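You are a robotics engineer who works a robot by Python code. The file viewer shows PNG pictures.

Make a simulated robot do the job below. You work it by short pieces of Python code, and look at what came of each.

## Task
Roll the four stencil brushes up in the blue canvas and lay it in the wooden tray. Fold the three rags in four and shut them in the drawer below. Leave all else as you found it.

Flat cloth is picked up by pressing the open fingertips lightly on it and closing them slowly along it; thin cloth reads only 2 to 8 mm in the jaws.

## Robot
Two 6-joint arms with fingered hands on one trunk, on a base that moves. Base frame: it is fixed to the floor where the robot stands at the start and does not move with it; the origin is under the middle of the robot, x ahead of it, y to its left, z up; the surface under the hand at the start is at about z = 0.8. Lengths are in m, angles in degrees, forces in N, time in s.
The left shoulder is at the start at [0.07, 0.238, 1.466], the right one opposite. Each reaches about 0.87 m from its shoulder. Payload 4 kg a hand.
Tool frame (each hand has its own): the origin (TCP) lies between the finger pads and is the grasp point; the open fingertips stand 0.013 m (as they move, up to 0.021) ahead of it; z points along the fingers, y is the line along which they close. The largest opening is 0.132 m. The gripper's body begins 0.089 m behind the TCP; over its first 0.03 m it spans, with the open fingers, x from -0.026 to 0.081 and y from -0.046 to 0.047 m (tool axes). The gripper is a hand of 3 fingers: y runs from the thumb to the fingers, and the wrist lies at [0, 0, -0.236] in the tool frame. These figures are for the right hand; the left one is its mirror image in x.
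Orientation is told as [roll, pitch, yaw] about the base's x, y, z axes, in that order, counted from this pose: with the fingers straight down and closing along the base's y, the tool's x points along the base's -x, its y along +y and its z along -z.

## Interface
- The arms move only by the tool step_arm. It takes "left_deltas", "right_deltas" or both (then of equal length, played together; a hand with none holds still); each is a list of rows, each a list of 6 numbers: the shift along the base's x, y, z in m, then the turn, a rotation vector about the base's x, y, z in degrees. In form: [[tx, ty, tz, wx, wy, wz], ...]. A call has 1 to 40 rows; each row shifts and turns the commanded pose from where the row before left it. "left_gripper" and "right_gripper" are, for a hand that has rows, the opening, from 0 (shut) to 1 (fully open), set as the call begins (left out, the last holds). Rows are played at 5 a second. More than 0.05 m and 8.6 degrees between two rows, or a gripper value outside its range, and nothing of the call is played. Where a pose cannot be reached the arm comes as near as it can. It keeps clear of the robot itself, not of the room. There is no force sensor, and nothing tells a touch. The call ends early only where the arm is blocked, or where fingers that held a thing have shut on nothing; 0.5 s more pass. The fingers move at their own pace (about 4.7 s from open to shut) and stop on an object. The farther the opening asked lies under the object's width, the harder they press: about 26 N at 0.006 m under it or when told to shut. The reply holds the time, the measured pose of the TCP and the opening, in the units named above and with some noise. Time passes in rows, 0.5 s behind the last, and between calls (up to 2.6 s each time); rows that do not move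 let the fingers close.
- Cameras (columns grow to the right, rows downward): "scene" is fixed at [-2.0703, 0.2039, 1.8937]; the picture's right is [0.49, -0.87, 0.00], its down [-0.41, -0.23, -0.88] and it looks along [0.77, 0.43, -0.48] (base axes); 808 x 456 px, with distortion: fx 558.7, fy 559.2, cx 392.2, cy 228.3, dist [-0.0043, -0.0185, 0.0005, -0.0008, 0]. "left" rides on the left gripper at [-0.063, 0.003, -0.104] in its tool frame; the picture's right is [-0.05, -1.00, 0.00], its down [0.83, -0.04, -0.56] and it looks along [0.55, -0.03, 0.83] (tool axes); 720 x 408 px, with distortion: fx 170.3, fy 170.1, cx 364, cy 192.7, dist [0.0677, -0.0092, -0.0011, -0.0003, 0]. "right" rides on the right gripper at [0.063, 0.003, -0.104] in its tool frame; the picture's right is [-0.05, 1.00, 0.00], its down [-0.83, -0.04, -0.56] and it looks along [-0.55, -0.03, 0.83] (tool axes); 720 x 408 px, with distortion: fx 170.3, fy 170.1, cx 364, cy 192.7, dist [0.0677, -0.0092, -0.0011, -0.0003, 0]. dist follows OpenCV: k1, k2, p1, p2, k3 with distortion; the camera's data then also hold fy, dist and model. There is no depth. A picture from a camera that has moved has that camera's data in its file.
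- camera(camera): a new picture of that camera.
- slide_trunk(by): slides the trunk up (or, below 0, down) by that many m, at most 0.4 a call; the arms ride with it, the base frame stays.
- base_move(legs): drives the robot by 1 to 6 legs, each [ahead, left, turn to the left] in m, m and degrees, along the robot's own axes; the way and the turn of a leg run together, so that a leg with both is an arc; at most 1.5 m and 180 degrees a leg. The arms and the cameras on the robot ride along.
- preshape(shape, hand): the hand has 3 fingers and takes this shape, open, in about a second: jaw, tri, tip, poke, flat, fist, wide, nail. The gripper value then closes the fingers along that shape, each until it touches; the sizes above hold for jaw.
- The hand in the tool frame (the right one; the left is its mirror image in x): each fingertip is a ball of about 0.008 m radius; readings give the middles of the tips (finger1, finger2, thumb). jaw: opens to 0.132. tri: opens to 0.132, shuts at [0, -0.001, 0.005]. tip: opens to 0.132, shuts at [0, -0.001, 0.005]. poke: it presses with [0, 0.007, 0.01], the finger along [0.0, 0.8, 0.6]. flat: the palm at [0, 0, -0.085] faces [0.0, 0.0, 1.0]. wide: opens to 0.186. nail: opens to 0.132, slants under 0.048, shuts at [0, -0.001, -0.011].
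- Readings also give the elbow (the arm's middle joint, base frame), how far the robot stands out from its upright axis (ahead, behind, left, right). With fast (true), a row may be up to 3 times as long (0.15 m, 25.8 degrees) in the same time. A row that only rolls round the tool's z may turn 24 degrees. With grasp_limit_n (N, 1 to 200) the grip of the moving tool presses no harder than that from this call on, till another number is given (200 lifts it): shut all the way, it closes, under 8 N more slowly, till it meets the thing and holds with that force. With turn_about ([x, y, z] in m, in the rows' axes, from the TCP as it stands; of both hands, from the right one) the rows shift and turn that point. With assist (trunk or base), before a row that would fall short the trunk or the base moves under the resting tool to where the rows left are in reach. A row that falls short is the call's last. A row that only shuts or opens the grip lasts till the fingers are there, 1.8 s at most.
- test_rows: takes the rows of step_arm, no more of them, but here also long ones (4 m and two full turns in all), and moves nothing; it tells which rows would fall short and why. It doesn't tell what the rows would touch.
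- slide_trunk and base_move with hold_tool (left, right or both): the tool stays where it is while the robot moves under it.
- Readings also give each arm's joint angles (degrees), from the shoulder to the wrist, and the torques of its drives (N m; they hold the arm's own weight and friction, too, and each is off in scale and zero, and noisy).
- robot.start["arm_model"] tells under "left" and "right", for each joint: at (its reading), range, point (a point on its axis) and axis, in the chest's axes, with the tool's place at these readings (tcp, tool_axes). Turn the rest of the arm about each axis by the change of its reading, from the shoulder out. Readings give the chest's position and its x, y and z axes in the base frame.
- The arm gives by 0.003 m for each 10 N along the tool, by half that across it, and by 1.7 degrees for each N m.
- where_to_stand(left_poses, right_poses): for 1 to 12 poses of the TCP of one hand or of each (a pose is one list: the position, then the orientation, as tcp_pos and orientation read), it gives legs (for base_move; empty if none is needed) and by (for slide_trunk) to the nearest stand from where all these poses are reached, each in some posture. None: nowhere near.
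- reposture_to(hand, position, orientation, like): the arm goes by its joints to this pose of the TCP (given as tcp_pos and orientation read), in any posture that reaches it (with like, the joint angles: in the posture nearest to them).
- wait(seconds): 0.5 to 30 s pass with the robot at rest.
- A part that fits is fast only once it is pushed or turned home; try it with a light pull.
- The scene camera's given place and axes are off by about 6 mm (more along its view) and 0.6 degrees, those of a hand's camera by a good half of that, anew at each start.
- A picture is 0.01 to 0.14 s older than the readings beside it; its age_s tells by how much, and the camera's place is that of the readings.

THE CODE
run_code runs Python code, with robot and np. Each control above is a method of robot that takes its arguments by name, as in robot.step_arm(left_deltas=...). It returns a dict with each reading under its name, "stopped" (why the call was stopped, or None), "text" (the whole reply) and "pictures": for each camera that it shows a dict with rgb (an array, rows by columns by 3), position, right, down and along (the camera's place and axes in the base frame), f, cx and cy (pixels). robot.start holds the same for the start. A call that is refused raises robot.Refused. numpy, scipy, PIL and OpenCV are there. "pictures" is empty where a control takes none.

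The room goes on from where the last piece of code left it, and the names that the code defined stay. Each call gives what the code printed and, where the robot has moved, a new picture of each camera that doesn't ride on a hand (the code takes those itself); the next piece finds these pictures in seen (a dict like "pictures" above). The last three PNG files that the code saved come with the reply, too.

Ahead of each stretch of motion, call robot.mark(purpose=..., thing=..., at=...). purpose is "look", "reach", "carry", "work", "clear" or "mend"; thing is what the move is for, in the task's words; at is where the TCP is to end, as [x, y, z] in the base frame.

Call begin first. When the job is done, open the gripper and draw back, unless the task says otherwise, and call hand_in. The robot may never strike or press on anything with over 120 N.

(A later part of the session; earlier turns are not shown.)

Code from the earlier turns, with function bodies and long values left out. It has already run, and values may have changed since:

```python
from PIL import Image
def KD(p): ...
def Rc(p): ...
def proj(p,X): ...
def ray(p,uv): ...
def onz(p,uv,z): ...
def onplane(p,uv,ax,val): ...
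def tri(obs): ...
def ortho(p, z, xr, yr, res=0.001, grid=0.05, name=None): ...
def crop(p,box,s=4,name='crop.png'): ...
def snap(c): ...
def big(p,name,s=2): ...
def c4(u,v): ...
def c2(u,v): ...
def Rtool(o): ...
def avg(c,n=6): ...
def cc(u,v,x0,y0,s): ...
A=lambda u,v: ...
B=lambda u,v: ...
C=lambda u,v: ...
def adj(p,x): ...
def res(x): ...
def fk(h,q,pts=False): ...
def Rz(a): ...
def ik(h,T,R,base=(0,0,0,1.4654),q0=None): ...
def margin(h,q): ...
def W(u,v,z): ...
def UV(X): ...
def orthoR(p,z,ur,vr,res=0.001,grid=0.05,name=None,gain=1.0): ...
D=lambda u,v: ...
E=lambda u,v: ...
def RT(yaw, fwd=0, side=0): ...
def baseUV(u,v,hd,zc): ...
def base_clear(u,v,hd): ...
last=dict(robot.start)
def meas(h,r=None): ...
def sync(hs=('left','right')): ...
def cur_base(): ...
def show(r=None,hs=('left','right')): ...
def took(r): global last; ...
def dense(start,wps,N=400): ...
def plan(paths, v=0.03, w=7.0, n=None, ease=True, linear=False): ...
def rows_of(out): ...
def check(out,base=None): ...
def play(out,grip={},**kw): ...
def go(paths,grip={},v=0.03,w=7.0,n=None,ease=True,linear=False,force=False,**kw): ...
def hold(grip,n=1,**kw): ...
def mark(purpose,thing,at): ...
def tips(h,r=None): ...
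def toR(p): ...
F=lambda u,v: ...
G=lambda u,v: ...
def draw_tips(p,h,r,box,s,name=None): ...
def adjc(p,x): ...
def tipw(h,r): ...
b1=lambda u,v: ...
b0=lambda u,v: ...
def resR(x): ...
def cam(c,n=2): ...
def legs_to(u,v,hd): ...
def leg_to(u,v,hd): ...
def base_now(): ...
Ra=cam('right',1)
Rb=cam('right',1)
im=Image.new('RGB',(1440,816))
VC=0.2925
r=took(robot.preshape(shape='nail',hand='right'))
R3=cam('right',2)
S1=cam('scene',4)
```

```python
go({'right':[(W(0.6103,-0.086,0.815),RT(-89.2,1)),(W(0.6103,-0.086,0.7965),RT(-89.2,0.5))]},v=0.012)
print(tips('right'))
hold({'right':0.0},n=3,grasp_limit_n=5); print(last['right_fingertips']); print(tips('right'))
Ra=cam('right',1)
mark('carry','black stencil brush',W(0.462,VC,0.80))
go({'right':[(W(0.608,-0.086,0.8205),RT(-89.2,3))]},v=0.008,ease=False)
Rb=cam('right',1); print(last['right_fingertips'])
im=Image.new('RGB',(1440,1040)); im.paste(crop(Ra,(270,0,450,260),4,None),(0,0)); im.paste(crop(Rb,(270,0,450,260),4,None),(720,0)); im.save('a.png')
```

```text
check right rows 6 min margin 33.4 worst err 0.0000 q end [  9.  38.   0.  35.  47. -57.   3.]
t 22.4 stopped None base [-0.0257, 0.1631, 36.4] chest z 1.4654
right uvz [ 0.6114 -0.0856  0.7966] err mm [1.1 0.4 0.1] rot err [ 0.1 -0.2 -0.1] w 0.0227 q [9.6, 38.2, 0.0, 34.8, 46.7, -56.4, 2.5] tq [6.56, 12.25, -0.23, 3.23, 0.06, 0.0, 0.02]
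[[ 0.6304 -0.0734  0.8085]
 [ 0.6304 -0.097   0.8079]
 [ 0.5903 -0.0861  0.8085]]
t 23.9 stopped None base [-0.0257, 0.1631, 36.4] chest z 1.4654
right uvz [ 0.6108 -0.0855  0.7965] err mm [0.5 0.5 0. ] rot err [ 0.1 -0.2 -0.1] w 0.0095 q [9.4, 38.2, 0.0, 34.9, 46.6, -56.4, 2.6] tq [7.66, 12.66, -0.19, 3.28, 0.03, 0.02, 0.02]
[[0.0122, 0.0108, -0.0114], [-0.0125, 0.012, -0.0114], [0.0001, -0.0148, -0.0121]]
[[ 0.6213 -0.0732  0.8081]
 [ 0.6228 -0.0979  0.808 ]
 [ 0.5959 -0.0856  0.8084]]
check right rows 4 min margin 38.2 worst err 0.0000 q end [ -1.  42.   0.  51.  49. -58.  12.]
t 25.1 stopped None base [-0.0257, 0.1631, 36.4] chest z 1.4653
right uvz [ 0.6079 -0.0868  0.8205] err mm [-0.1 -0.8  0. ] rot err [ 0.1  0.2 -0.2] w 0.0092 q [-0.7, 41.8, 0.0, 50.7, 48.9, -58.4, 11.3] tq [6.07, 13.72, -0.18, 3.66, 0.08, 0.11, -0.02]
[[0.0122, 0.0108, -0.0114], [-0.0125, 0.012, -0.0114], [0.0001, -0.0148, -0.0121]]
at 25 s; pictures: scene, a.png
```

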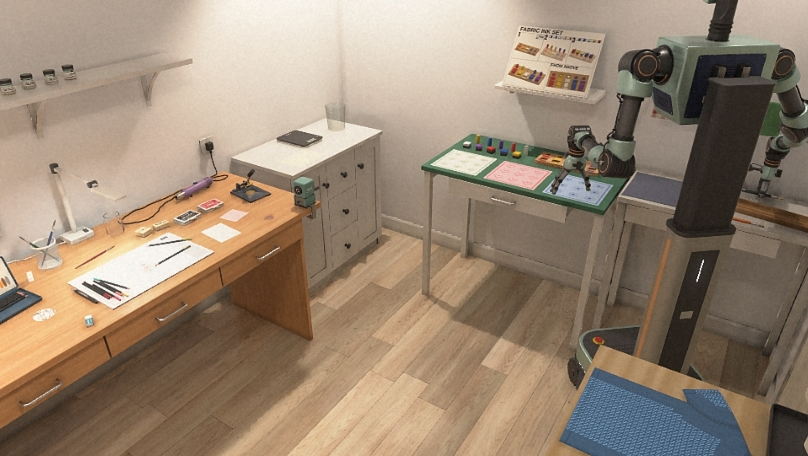

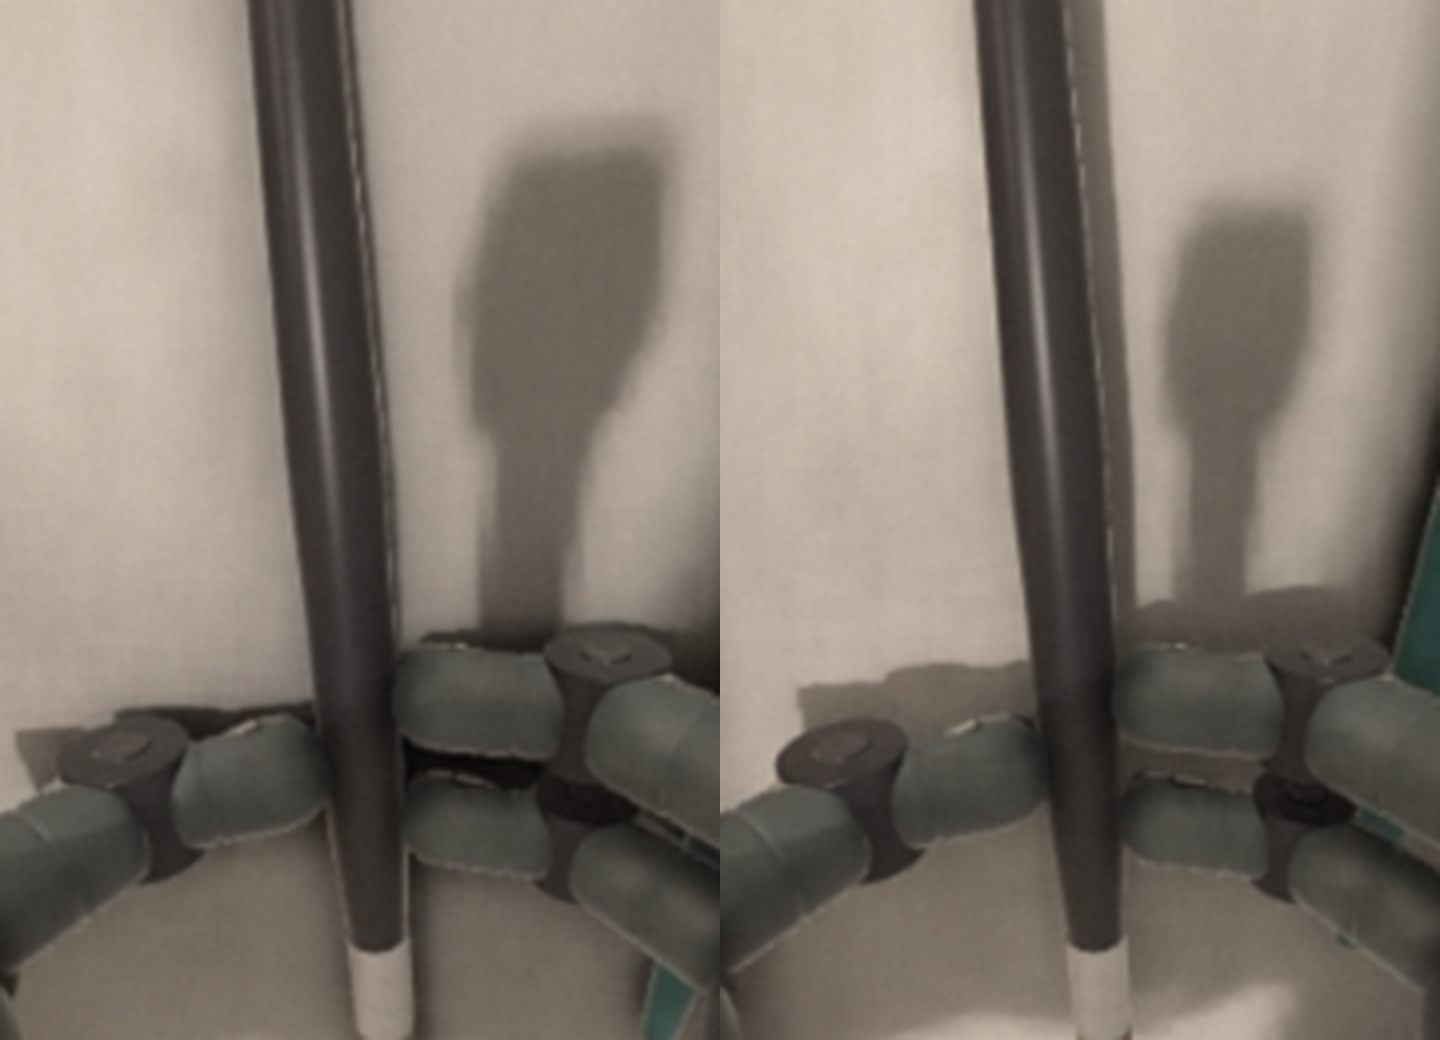

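```python
go({'right':[(W(0.59,-0.07,0.85),RT(-89.3,6)),(W(0.56,0.0,0.865),RT(-89.5,6)),(W(0.48,0.24,0.86),RT(-90,2)),(W(0.464,VC,0.825),RT(-90,0))]},v=0.03)
R3=cam('right',2); big(R3,'a.png'); orthoR(R3,0.802,(0.28,0.72),(-0.1,0.46),res=0.0005,grid=0.02,name='b.png',gain=1.2)
```

```text
check right rows 17 min margin 21.4 worst err 0.0001 q end [ 12.  -2.   0.  66.  -2. -78.  41.]
t 29.9 stopped None base [-0.0257, 0.1631, 36.4] chest z 1.4653
right uvz [0.4636 0.2929 0.8251] err mm [-0.4  0.4  0.1] rot err [-0.  -0.1 -0.1] w 0.0092 q [11.5, -1.4, 0.0, 66.4, -1.4, -77.8, 41.1] tq [10.54, 0.5, -0.23, 6.18, 0.11, 0.07, -0.01]
at 30 s; pictures: scene, a.png, b.png
```

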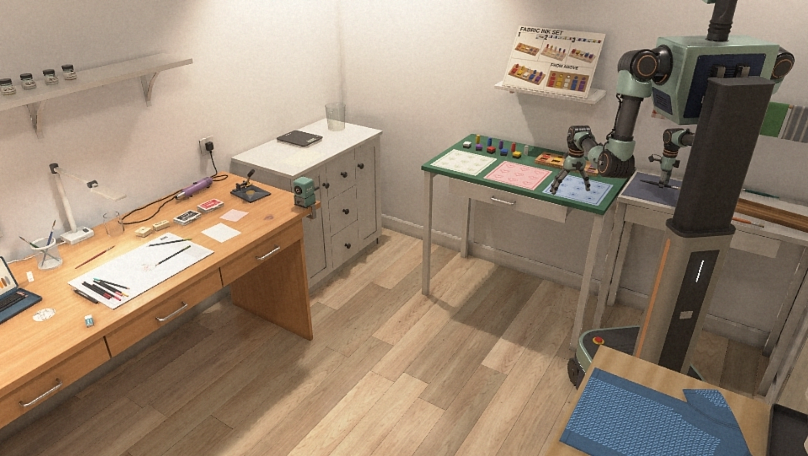

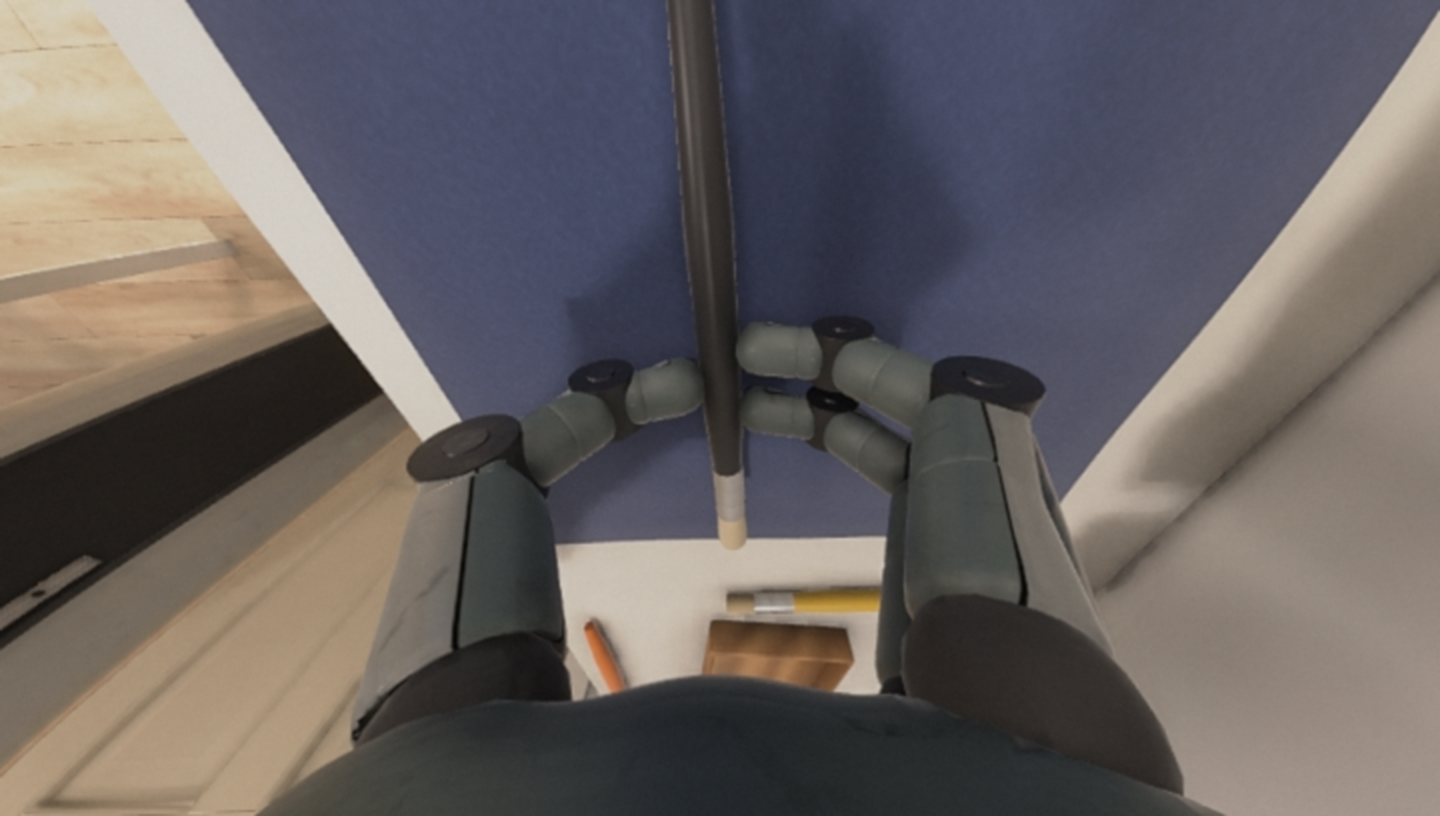

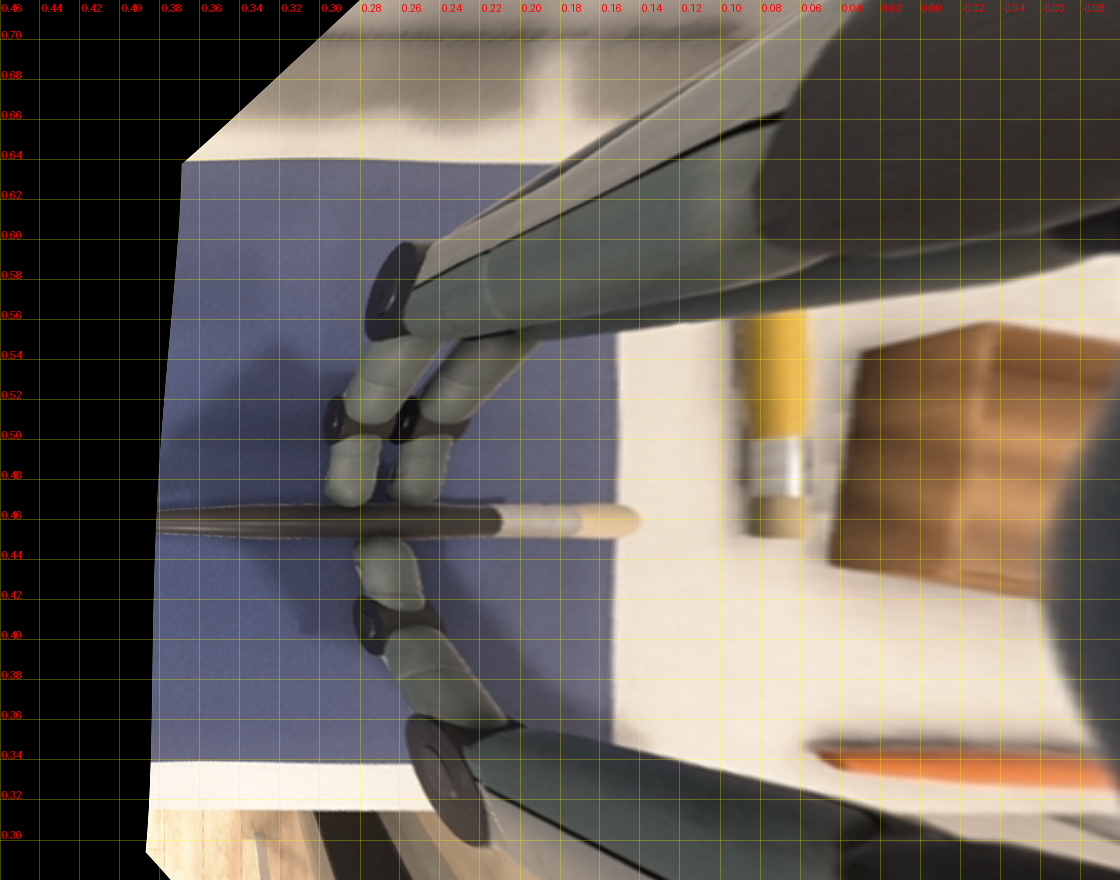

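```python
go({'right':[(W(0.465,VC,0.8),RT(-90,0))]},v=0.01)
hold({'right':0.021},n=2)
Ra=cam('right',1)
mark('reach','yellow stencil brush',W(0.56,0.085,0.797))
go({'right':[(W(0.465,VC,0.83),RT(-89,0)),(W(0.50,0.21,0.86),RT(-50,2)),(W(0.555,0.086,0.84),RT(0,2))]},grip={'right':0.023})
R3=cam('right',2); big(R3,'a.png'); orthoR(R3,0.8063,(0.42,0.72),(-0.1,0.42),res=0.0004,grid=0.02,name='b.png',gain=1.2)
S1=cam('scene',4); crop(S1,(610,150,700,220),12,'c.png')
```

```text
check right rows 5 min margin 21.4 worst err 0.0001 q end [ 14.  -1.   0.  58.  -1. -72.  41.]
t 31.4 stopped None base [-0.0257, 0.1631, 36.4] chest z 1.4654
right uvz [0.4648 0.2927 0.8002] err mm [-0.2  0.2  0.2] rot err [-0.  -0.1 -0.1] w 0.0092 q [13.7, -1.2, 0.0, 58.7, -1.3, -72.3, 41.2] tq [11.17, -0.34, -0.22, 5.94, -0.02, 0.09, 0.03]
t 32.7 stopped None base [-0.0257, 0.1631, 36.4] chest z 1.4654
right uvz [0.4646 0.2929 0.8002] err mm [-0.4  0.4  0.2] rot err [-0.  -0.1 -0.1] w 0.0199 q [13.7, -1.2, 0.0, 58.8, -1.3, -72.3, 41.2] tq [10.96, 0.22, -0.24, 6.07, 0.02, -0.01, 0.02]
check right rows 16 min margin 21.5 worst err 0.0000 q end [ -0.  27.   0.  74.  27. -74. -56.]
t 37.0 stopped None base [-0.0257, 0.1631, 36.4] chest z 1.4654
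right uvz [0.5553 0.0868 0.8398] err mm [ 0.3  0.8 -0.2] rot err [-0.  -0.   0.1] w 0.0227 q [0.2, 27.0, 0.0, 73.7, 26.8, -74.1, -56.9] tq [7.11, 7.76, -0.25, 5.71, -0.08, -0.09, 0.07]
at 37 s; pictures: scene, a.png, b.png, c.png
```

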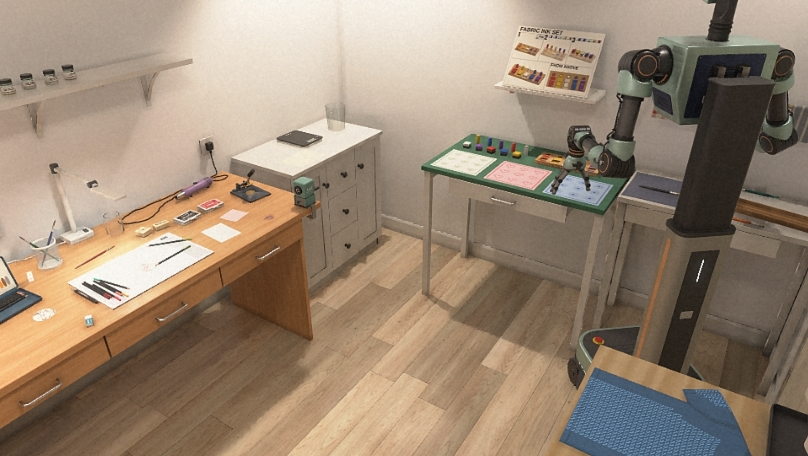

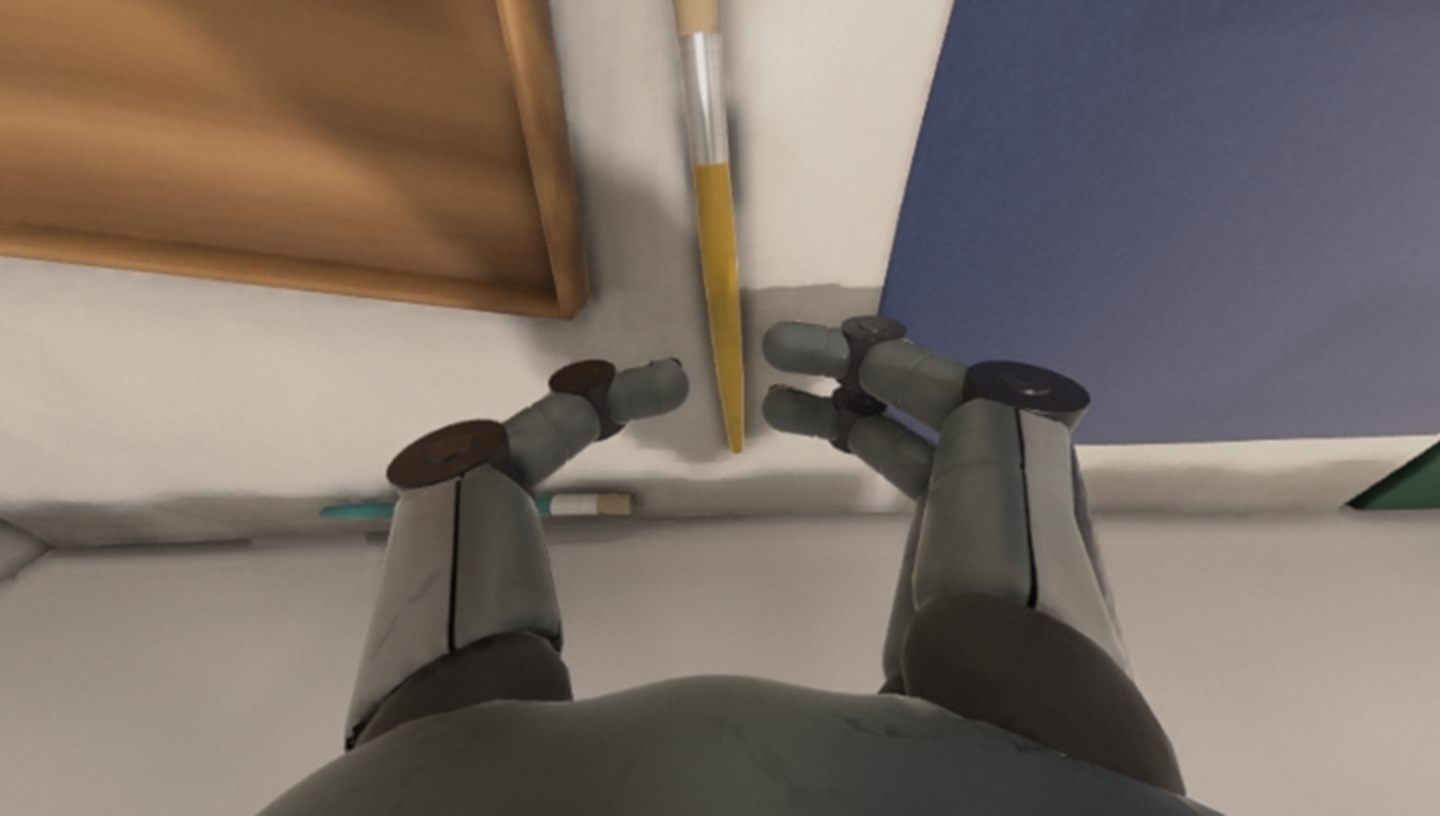

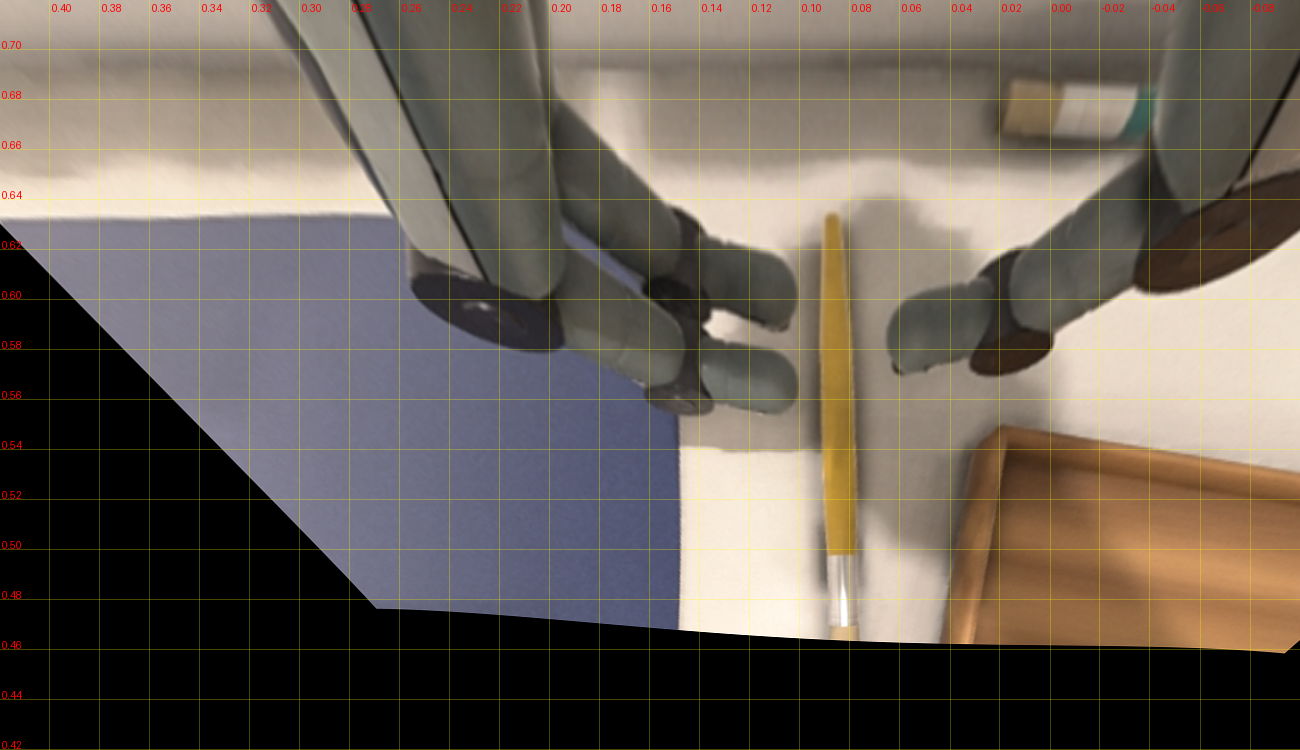

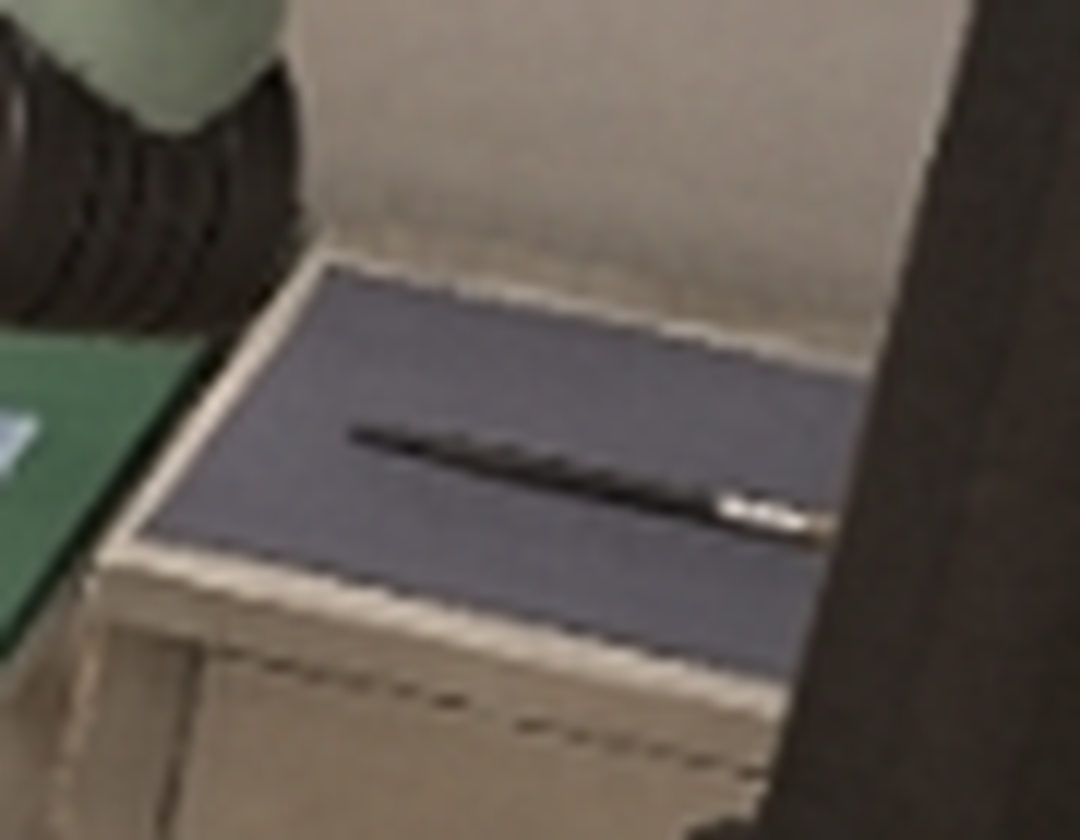

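```python
def nail_pick(thing,u,v,yaw,at,z=0.7965):
    go({'right':[(W(u,v,0.815),RT(yaw,0.5)),(W(u,v,z),RT(yaw,0))]},v=0.012)
    hold({'right':0.0},n=3,grasp_limit_n=5); print(last['right_fingertips'])
    mark('carry',thing,at)
    return last['right_grip_width']
w=nail_pick('yellow stencil brush',0.557,0.0858,1.7,W(0.45,VC-0.016,0.809))
if w>0.006:
    go({'right':[(W(0.557,0.0858,0.8205),RT(1.7,1))]},v=0.008,ease=False)
    if not last['stopped']:
        go({'right':[(W(0.54,0.12,0.85),RT(-10,3)),(W(0.475,0.23,0.855),RT(-65,7)),(W(0.45,VC-0.016,0.83),RT(-90,10))]})
R3=cam('right',2); big(R3,'a.png'); orthoR(R3,0.8083,(0.32,0.56),(0.12,0.44),res=0.00025,grid=0.01,name='b.png',gain=1.2)
```

```text
check right rows 6 min margin 41.4 worst err 0.0001 q end [  6.  24.   0.  59.  26. -68. -64.]
t 38.5 stopped None base [-0.0257, 0.1631, 36.4] chest z 1.4654
right uvz [0.5566 0.0864 0.7968] err mm [-0.4  0.6  0.3] rot err [-0.   0.1  0.1] w 0.0227 q [6.1, 23.9, 0.0, 59.2, 25.8, -68.0, -64.3] tq [7.83, 7.78, -0.21, 5.41, -0.02, 0.0, 0.04]
t 39.9 stopped None base [-0.0257, 0.1631, 36.4] chest z 1.4654
right uvz [0.5565 0.0861 0.7967] err mm [-0.5  0.3  0.2] rot err [-0.   0.1  0.1] w 0.0095 q [6.0, 23.9, 0.0, 59.3, 25.7, -68.0, -64.2] tq [8.33, 7.65, -0.23, 5.1, 0.02, -0.09, 0.01]
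[[0.0122, 0.0123, -0.0112], [-0.0122, 0.0123, -0.0104], [0.0002, -0.0149, -0.0122]]
check right rows 4 min margin 43.5 worst err 0.0000 q end [  2.  25.   0.  68.  26. -71. -61.]
t 41.4 stopped None base [-0.0257, 0.1631, 36.4] chest z 1.4654
right uvz [0.5573 0.0862 0.8202] err mm [ 0.3  0.4 -0.3] rot err [0.  0.1 0.1] w 0.0092 q [2.9, 25.6, 0.0, 67.1, 26.5, -71.5, -61.4] tq [7.97, 8.67, -0.05, 5.68, 0.11, -0.01, 0.03]
check right rows 16 min margin 17.9 worst err 0.0000 q end [  1.  -5.   0.  78. -12. -72.  43.]
t 45.7 stopped None base [-0.0257, 0.1631, 36.4] chest z 1.4654
right uvz [0.4499 0.2767 0.8301] err mm [-0.1  0.2  0.1] rot err [ 0.2 -0.2  0.1] w 0.0092 q [1.3, -4.8, 0.0, 78.8, -11.8, -72.4, 43.0] tq [7.99, -0.4, -0.13, 6.81, 0.0, 0.06, -0.02]
at 46 s; pictures: scene, a.png, b.png
```

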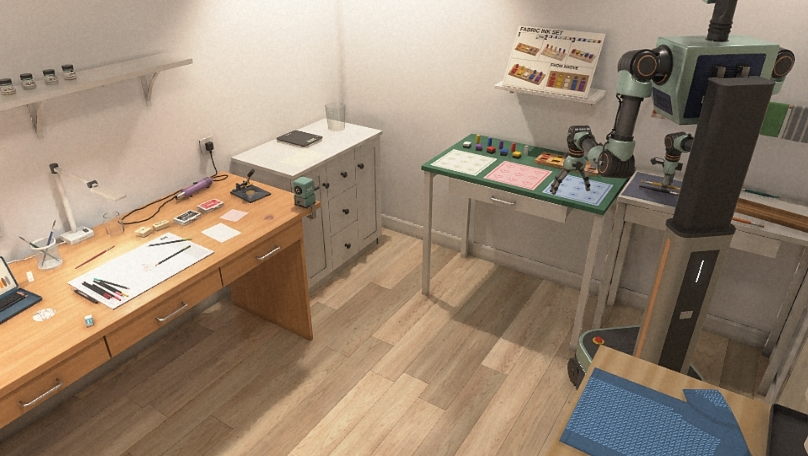

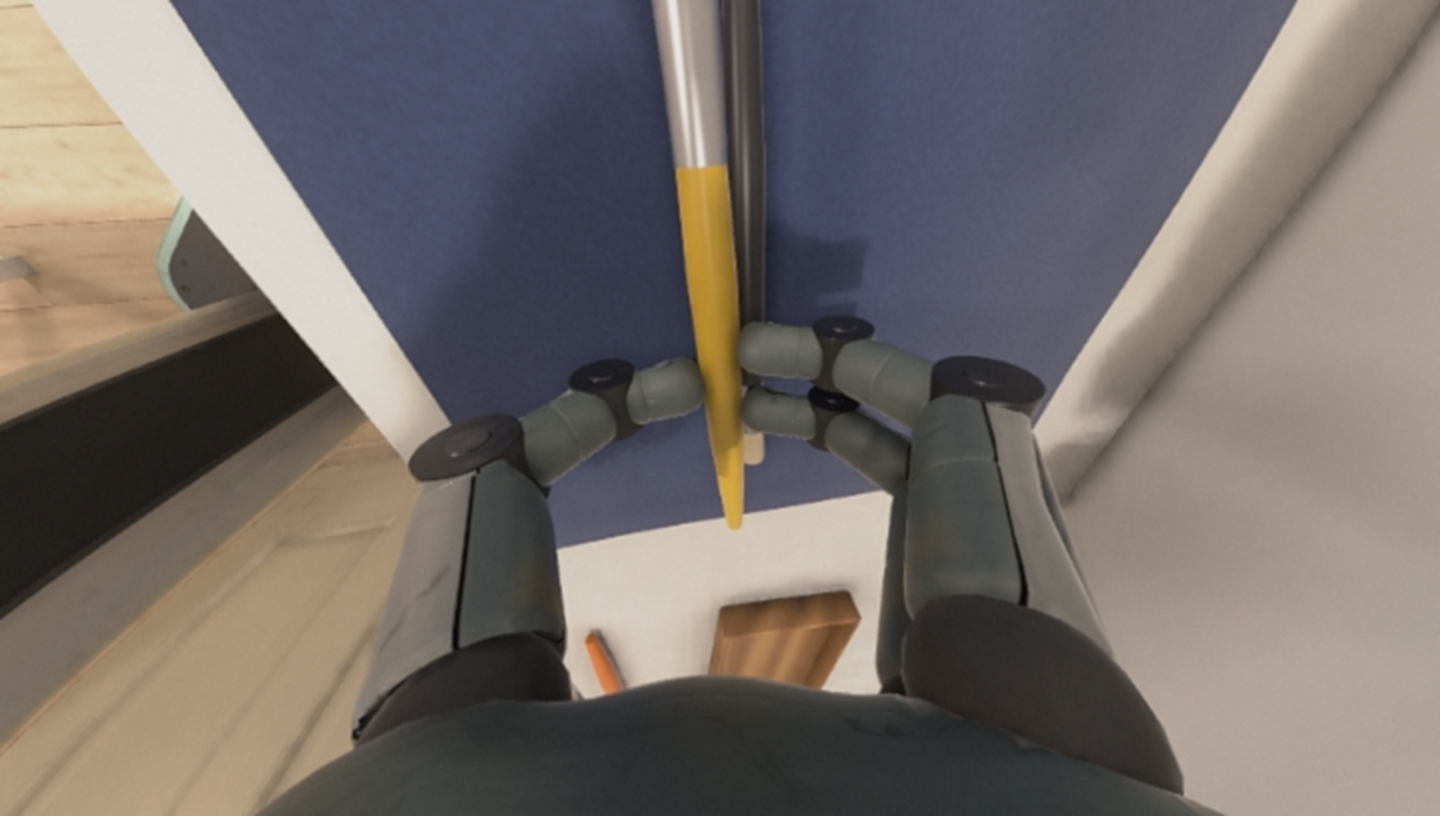

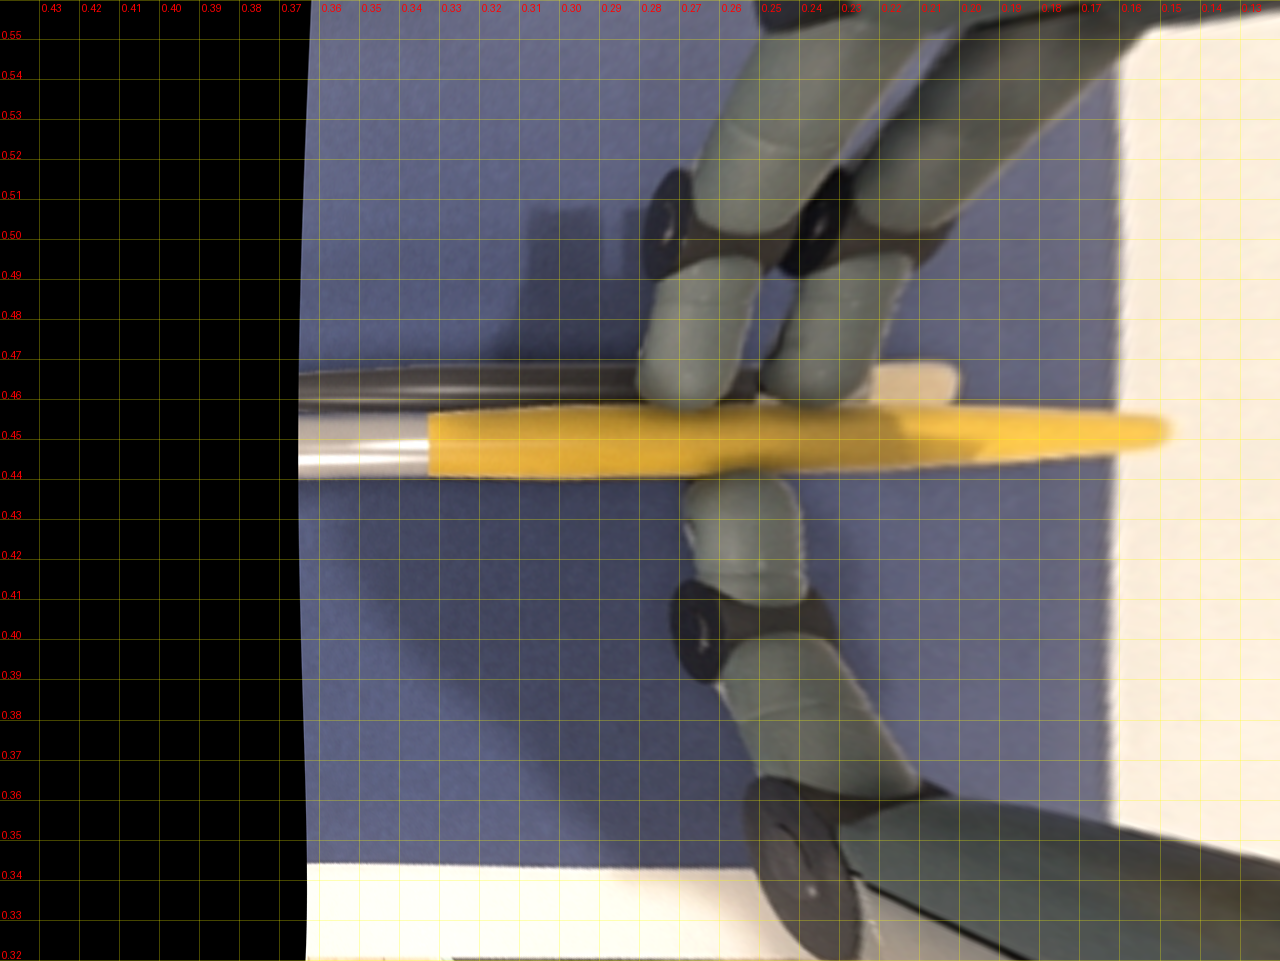

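```python
go({'right':[(W(0.4505,VC-0.016,0.8092),RT(-90,10))]},v=0.01)
hold({'right':0.021},n=2)
Ra=cam('right',2); orthoR(Ra,0.8083,(0.38,0.52),(0.16,0.38),res=0.0002,grid=0.01,name='c.png',gain=1.2)
mark('reach','orange stencil brush',W(0.346,-0.03,0.797))
go({'right':[(W(0.447,VC-0.025,0.835),RT(-90,8)),(W(0.40,0.14,0.85),RT(-90,3)),(W(0.348,-0.03,0.835),RT(-90,0))]},grip={'right':0.023})
R3=cam('right',2); big(R3,'a.png'); orthoR(R3,0.8063,(0.28,0.46),(-0.16,0.10),res=0.0002,grid=0.01,name='b.png',gain=1.2)
```

```text
check right rows 5 min margin 17.9 worst err 0.0001 q end [  3.  -5.   0.  73. -12. -68.  44.]
t 47.0 stopped None base [-0.0257, 0.1631, 36.4] chest z 1.4654
right uvz [0.451  0.2768 0.8093] err mm [0.5 0.3 0.1] rot err [ 0.1 -0.1  0.1] w 0.009 q [2.8, -4.4, 0.0, 73.2, -11.7, -68.5, 43.9] tq [8.67, -0.25, -0.2, 6.08, -0.09, 0.02, 0.03]
t 48.4 stopped None base [-0.0257, 0.1631, 36.4] chest z 1.4654
right uvz [0.451  0.2766 0.8094] err mm [0.5 0.1 0.2] rot err [ 0.1 -0.1  0.1] w 0.021 q [2.8, -4.4, 0.0, 73.2, -11.7, -68.5, 43.9] tq [8.35, -0.85, -0.2, 6.29, -0.09, 0.11, 0.02]
check right rows 14 min margin 18.5 worst err 0.0000 q end [-44.  35.   0. 105.  29. -59.  51.]
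t 51.7 stopped None base [-0.0257, 0.1631, 36.4] chest z 1.4654
right uvz [ 0.348  -0.0313  0.8358] err mm [ 0.  -1.3  0.8] rot err [0.2 0.1 0.1] w 0.0218 q [-43.6, 36.5, 0.0, 104.8, 30.4, -58.7, 50.5] tq [-2.19, 5.54, -0.2, 4.14, 0.03, -0.02, 0.0]
at 52 s; pictures: scene, c.png, a.png, b.png
```

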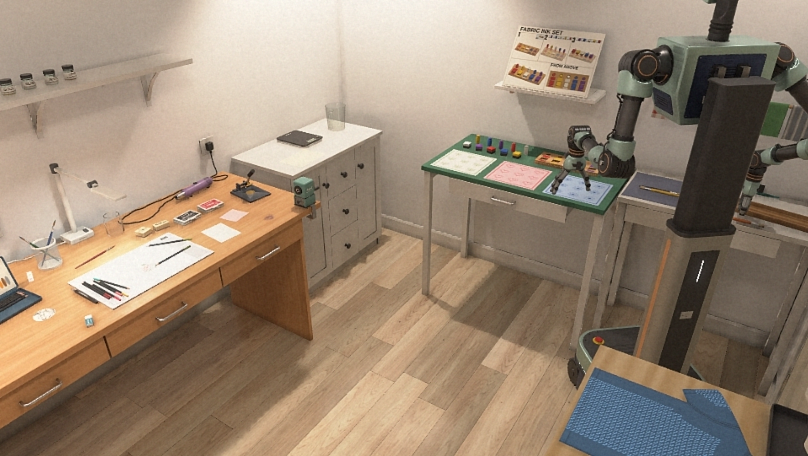

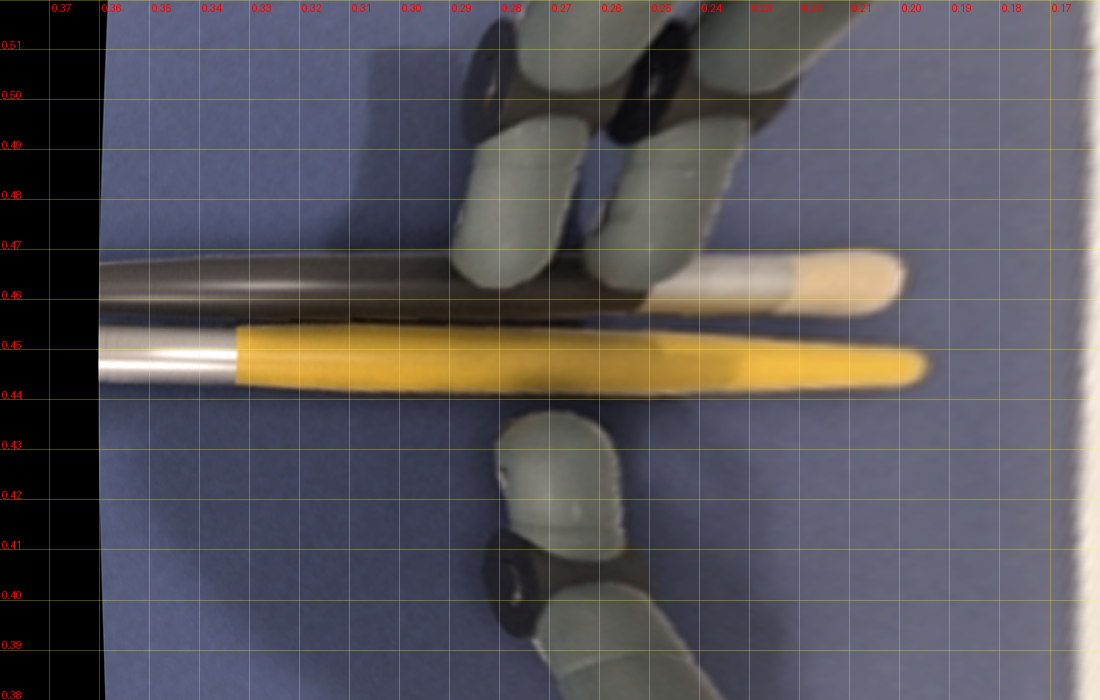

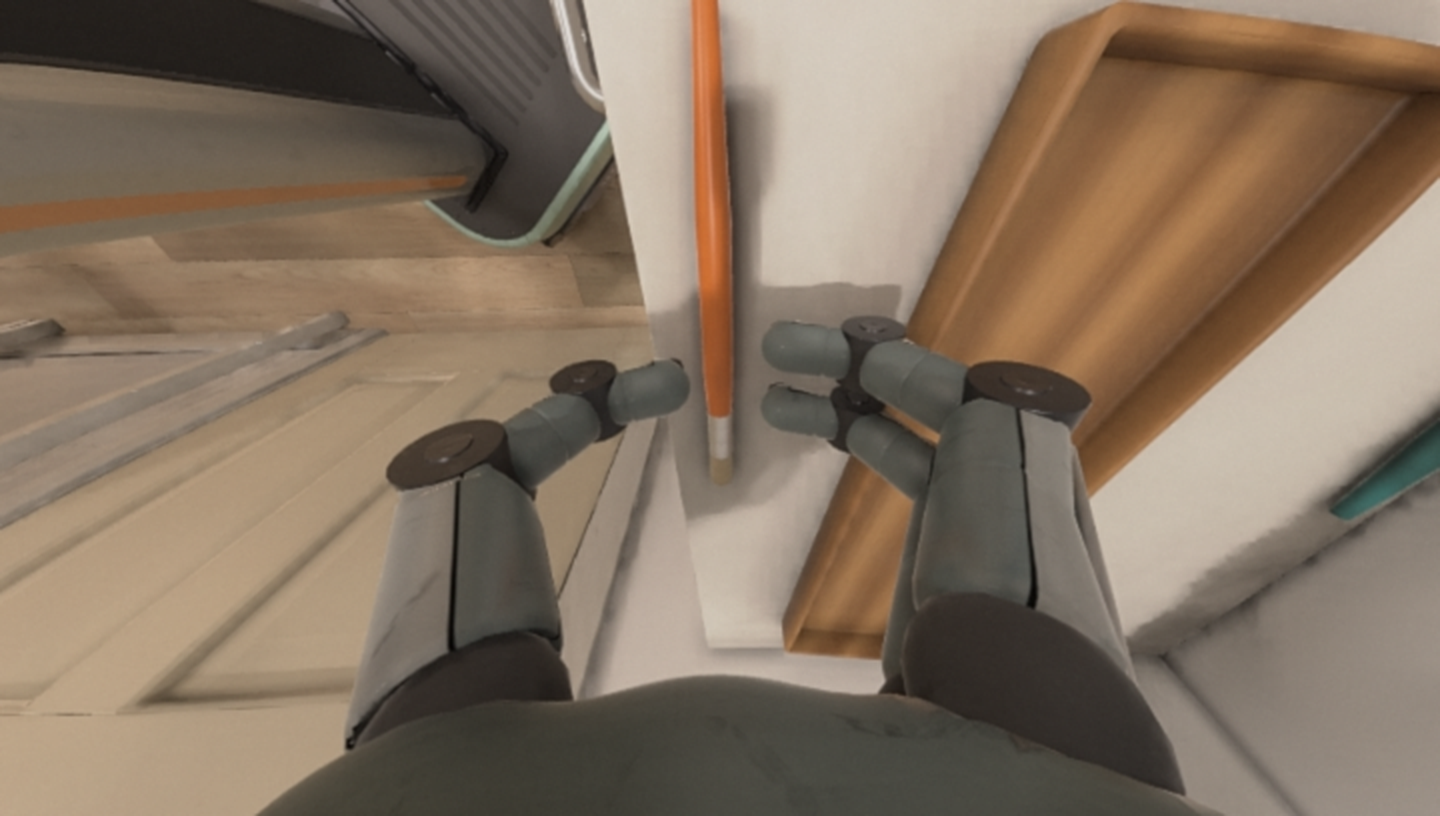

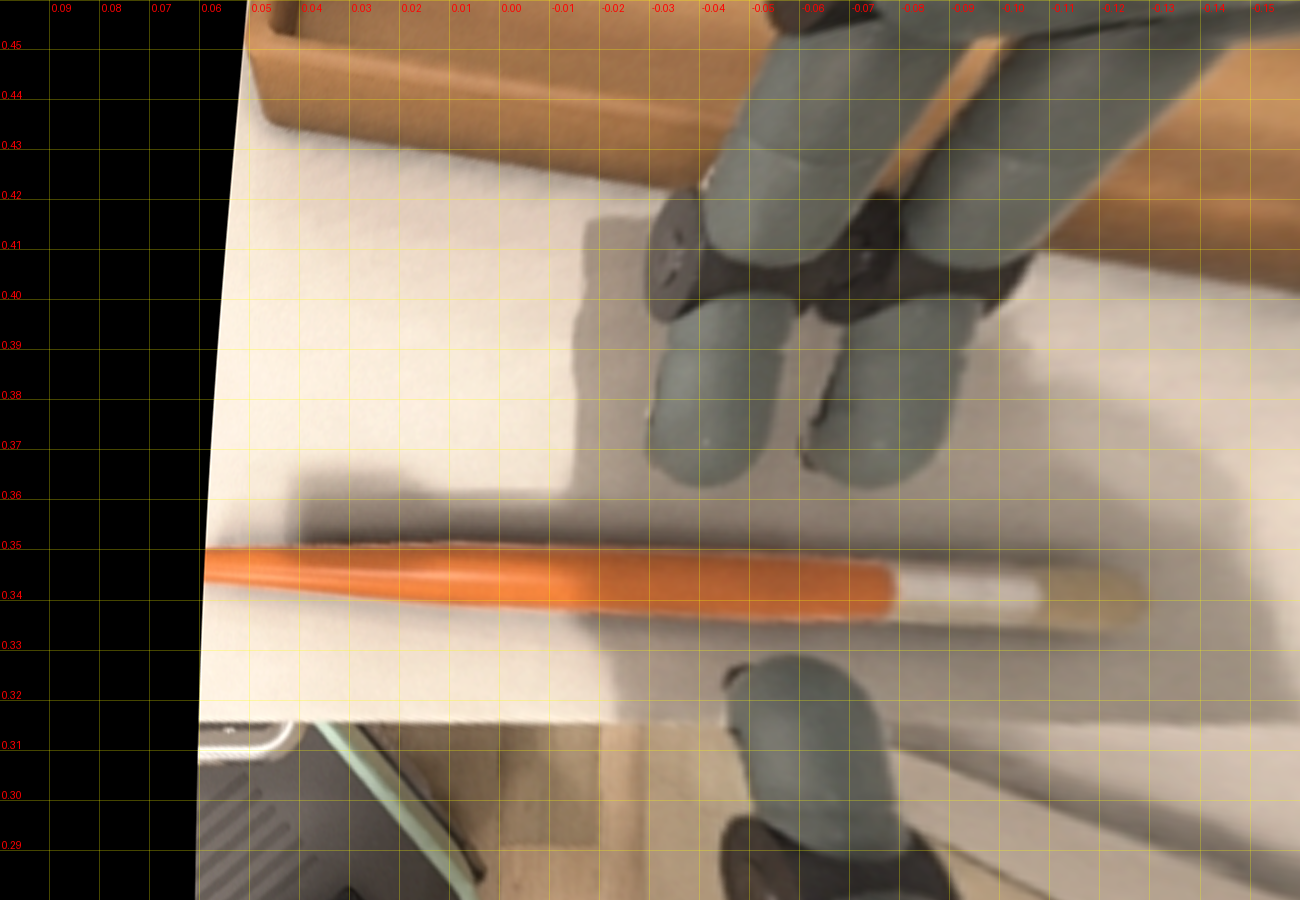

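```python
w=nail_pick('orange stencil brush',0.3445,-0.032,-92.1,W(0.4355,VC,0.809))
if w>0.006:
    go({'right':[(W(0.3455,-0.032,0.8205),RT(-92.1,1))]},v=0.008,ease=False)
    if not last['stopped']:
        go({'right':[(W(0.355,0.01,0.845),RT(-92,3)),(W(0.415,0.23,0.85),RT(-90.3,8)),(W(0.435,VC,0.828),RT(-90,10))]})
R3=cam('right',2); orthoR(R3,0.8083,(0.32,0.56),(0.12,0.44),res=0.00025,grid=0.01,name='b.png',gain=1.2)
```

```text
check right rows 6 min margin 22.6 worst err 0.0000 q end [-39.  29.   0.  96.  27. -56.  46.]
t 53.3 stopped None base [-0.0257, 0.1631, 36.4] chest z 1.4654
right uvz [ 0.3446 -0.0328  0.7969] err mm [ 0.1 -0.8  0.4] rot err [ 0.1 -0.2 -0. ] w 0.0218 q [-39.3, 29.9, 0.0, 96.2, 27.6, -55.9, 46.3] tq [-2.1, 5.88, -0.15, 4.54, -0.07, 0.03, 0.06]
t 55.3 stopped None base [-0.0257, 0.1631, 36.4] chest z 1.4654
right uvz [ 0.3446 -0.0321  0.7972] err mm [ 0.1 -0.1  0.7] rot err [-0.  -0.2 -0. ] w 0.0092 q [-39.3, 29.8, 0.0, 96.3, 27.4, -56.1, 46.4] tq [-1.57, 5.64, -0.23, 4.71, -0.05, -0.07, 0.06]
[[0.0117, 0.012, -0.011], [-0.0118, 0.0119, -0.0101], [0.0008, -0.0148, -0.0126]]
check right rows 4 min margin 23.2 worst err 0.0001 q end [-43.  33.   0. 102.  27. -57.  51.]
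t 56.6 stopped None base [-0.0257, 0.1631, 36.4] chest z 1.4653
right uvz [ 0.3451 -0.0321  0.8203] err mm [-0.4 -0.1 -0.2] rot err [0.3 0.4 0. ] w 0.0092 q [-42.5, 33.4, 0.0, 101.8, 28.4, -57.0, 50.5] tq [-2.4, 5.7, -0.1, 5.01, -0.05, -0.08, 0.05]
check right rows 14 min margin 14.9 worst err 0.0000 q end [  2.  -8.   0.  77. -15. -72.  44.]
t 60.5 stopped None base [-0.0257, 0.1631, 36.4] chest z 1.4654
right uvz [0.4349 0.2924 0.828 ] err mm [-0.1 -0.1  0. ] rot err [0.2 0.1 0. ] w 0.0087 q [1.5, -7.7, 0.0, 77.8, -14.6, -71.9, 43.9] tq [7.75, -1.2, -0.19, 6.71, 0.01, 0.02, -0.03]
at 61 s; pictures: scene, b.png
```

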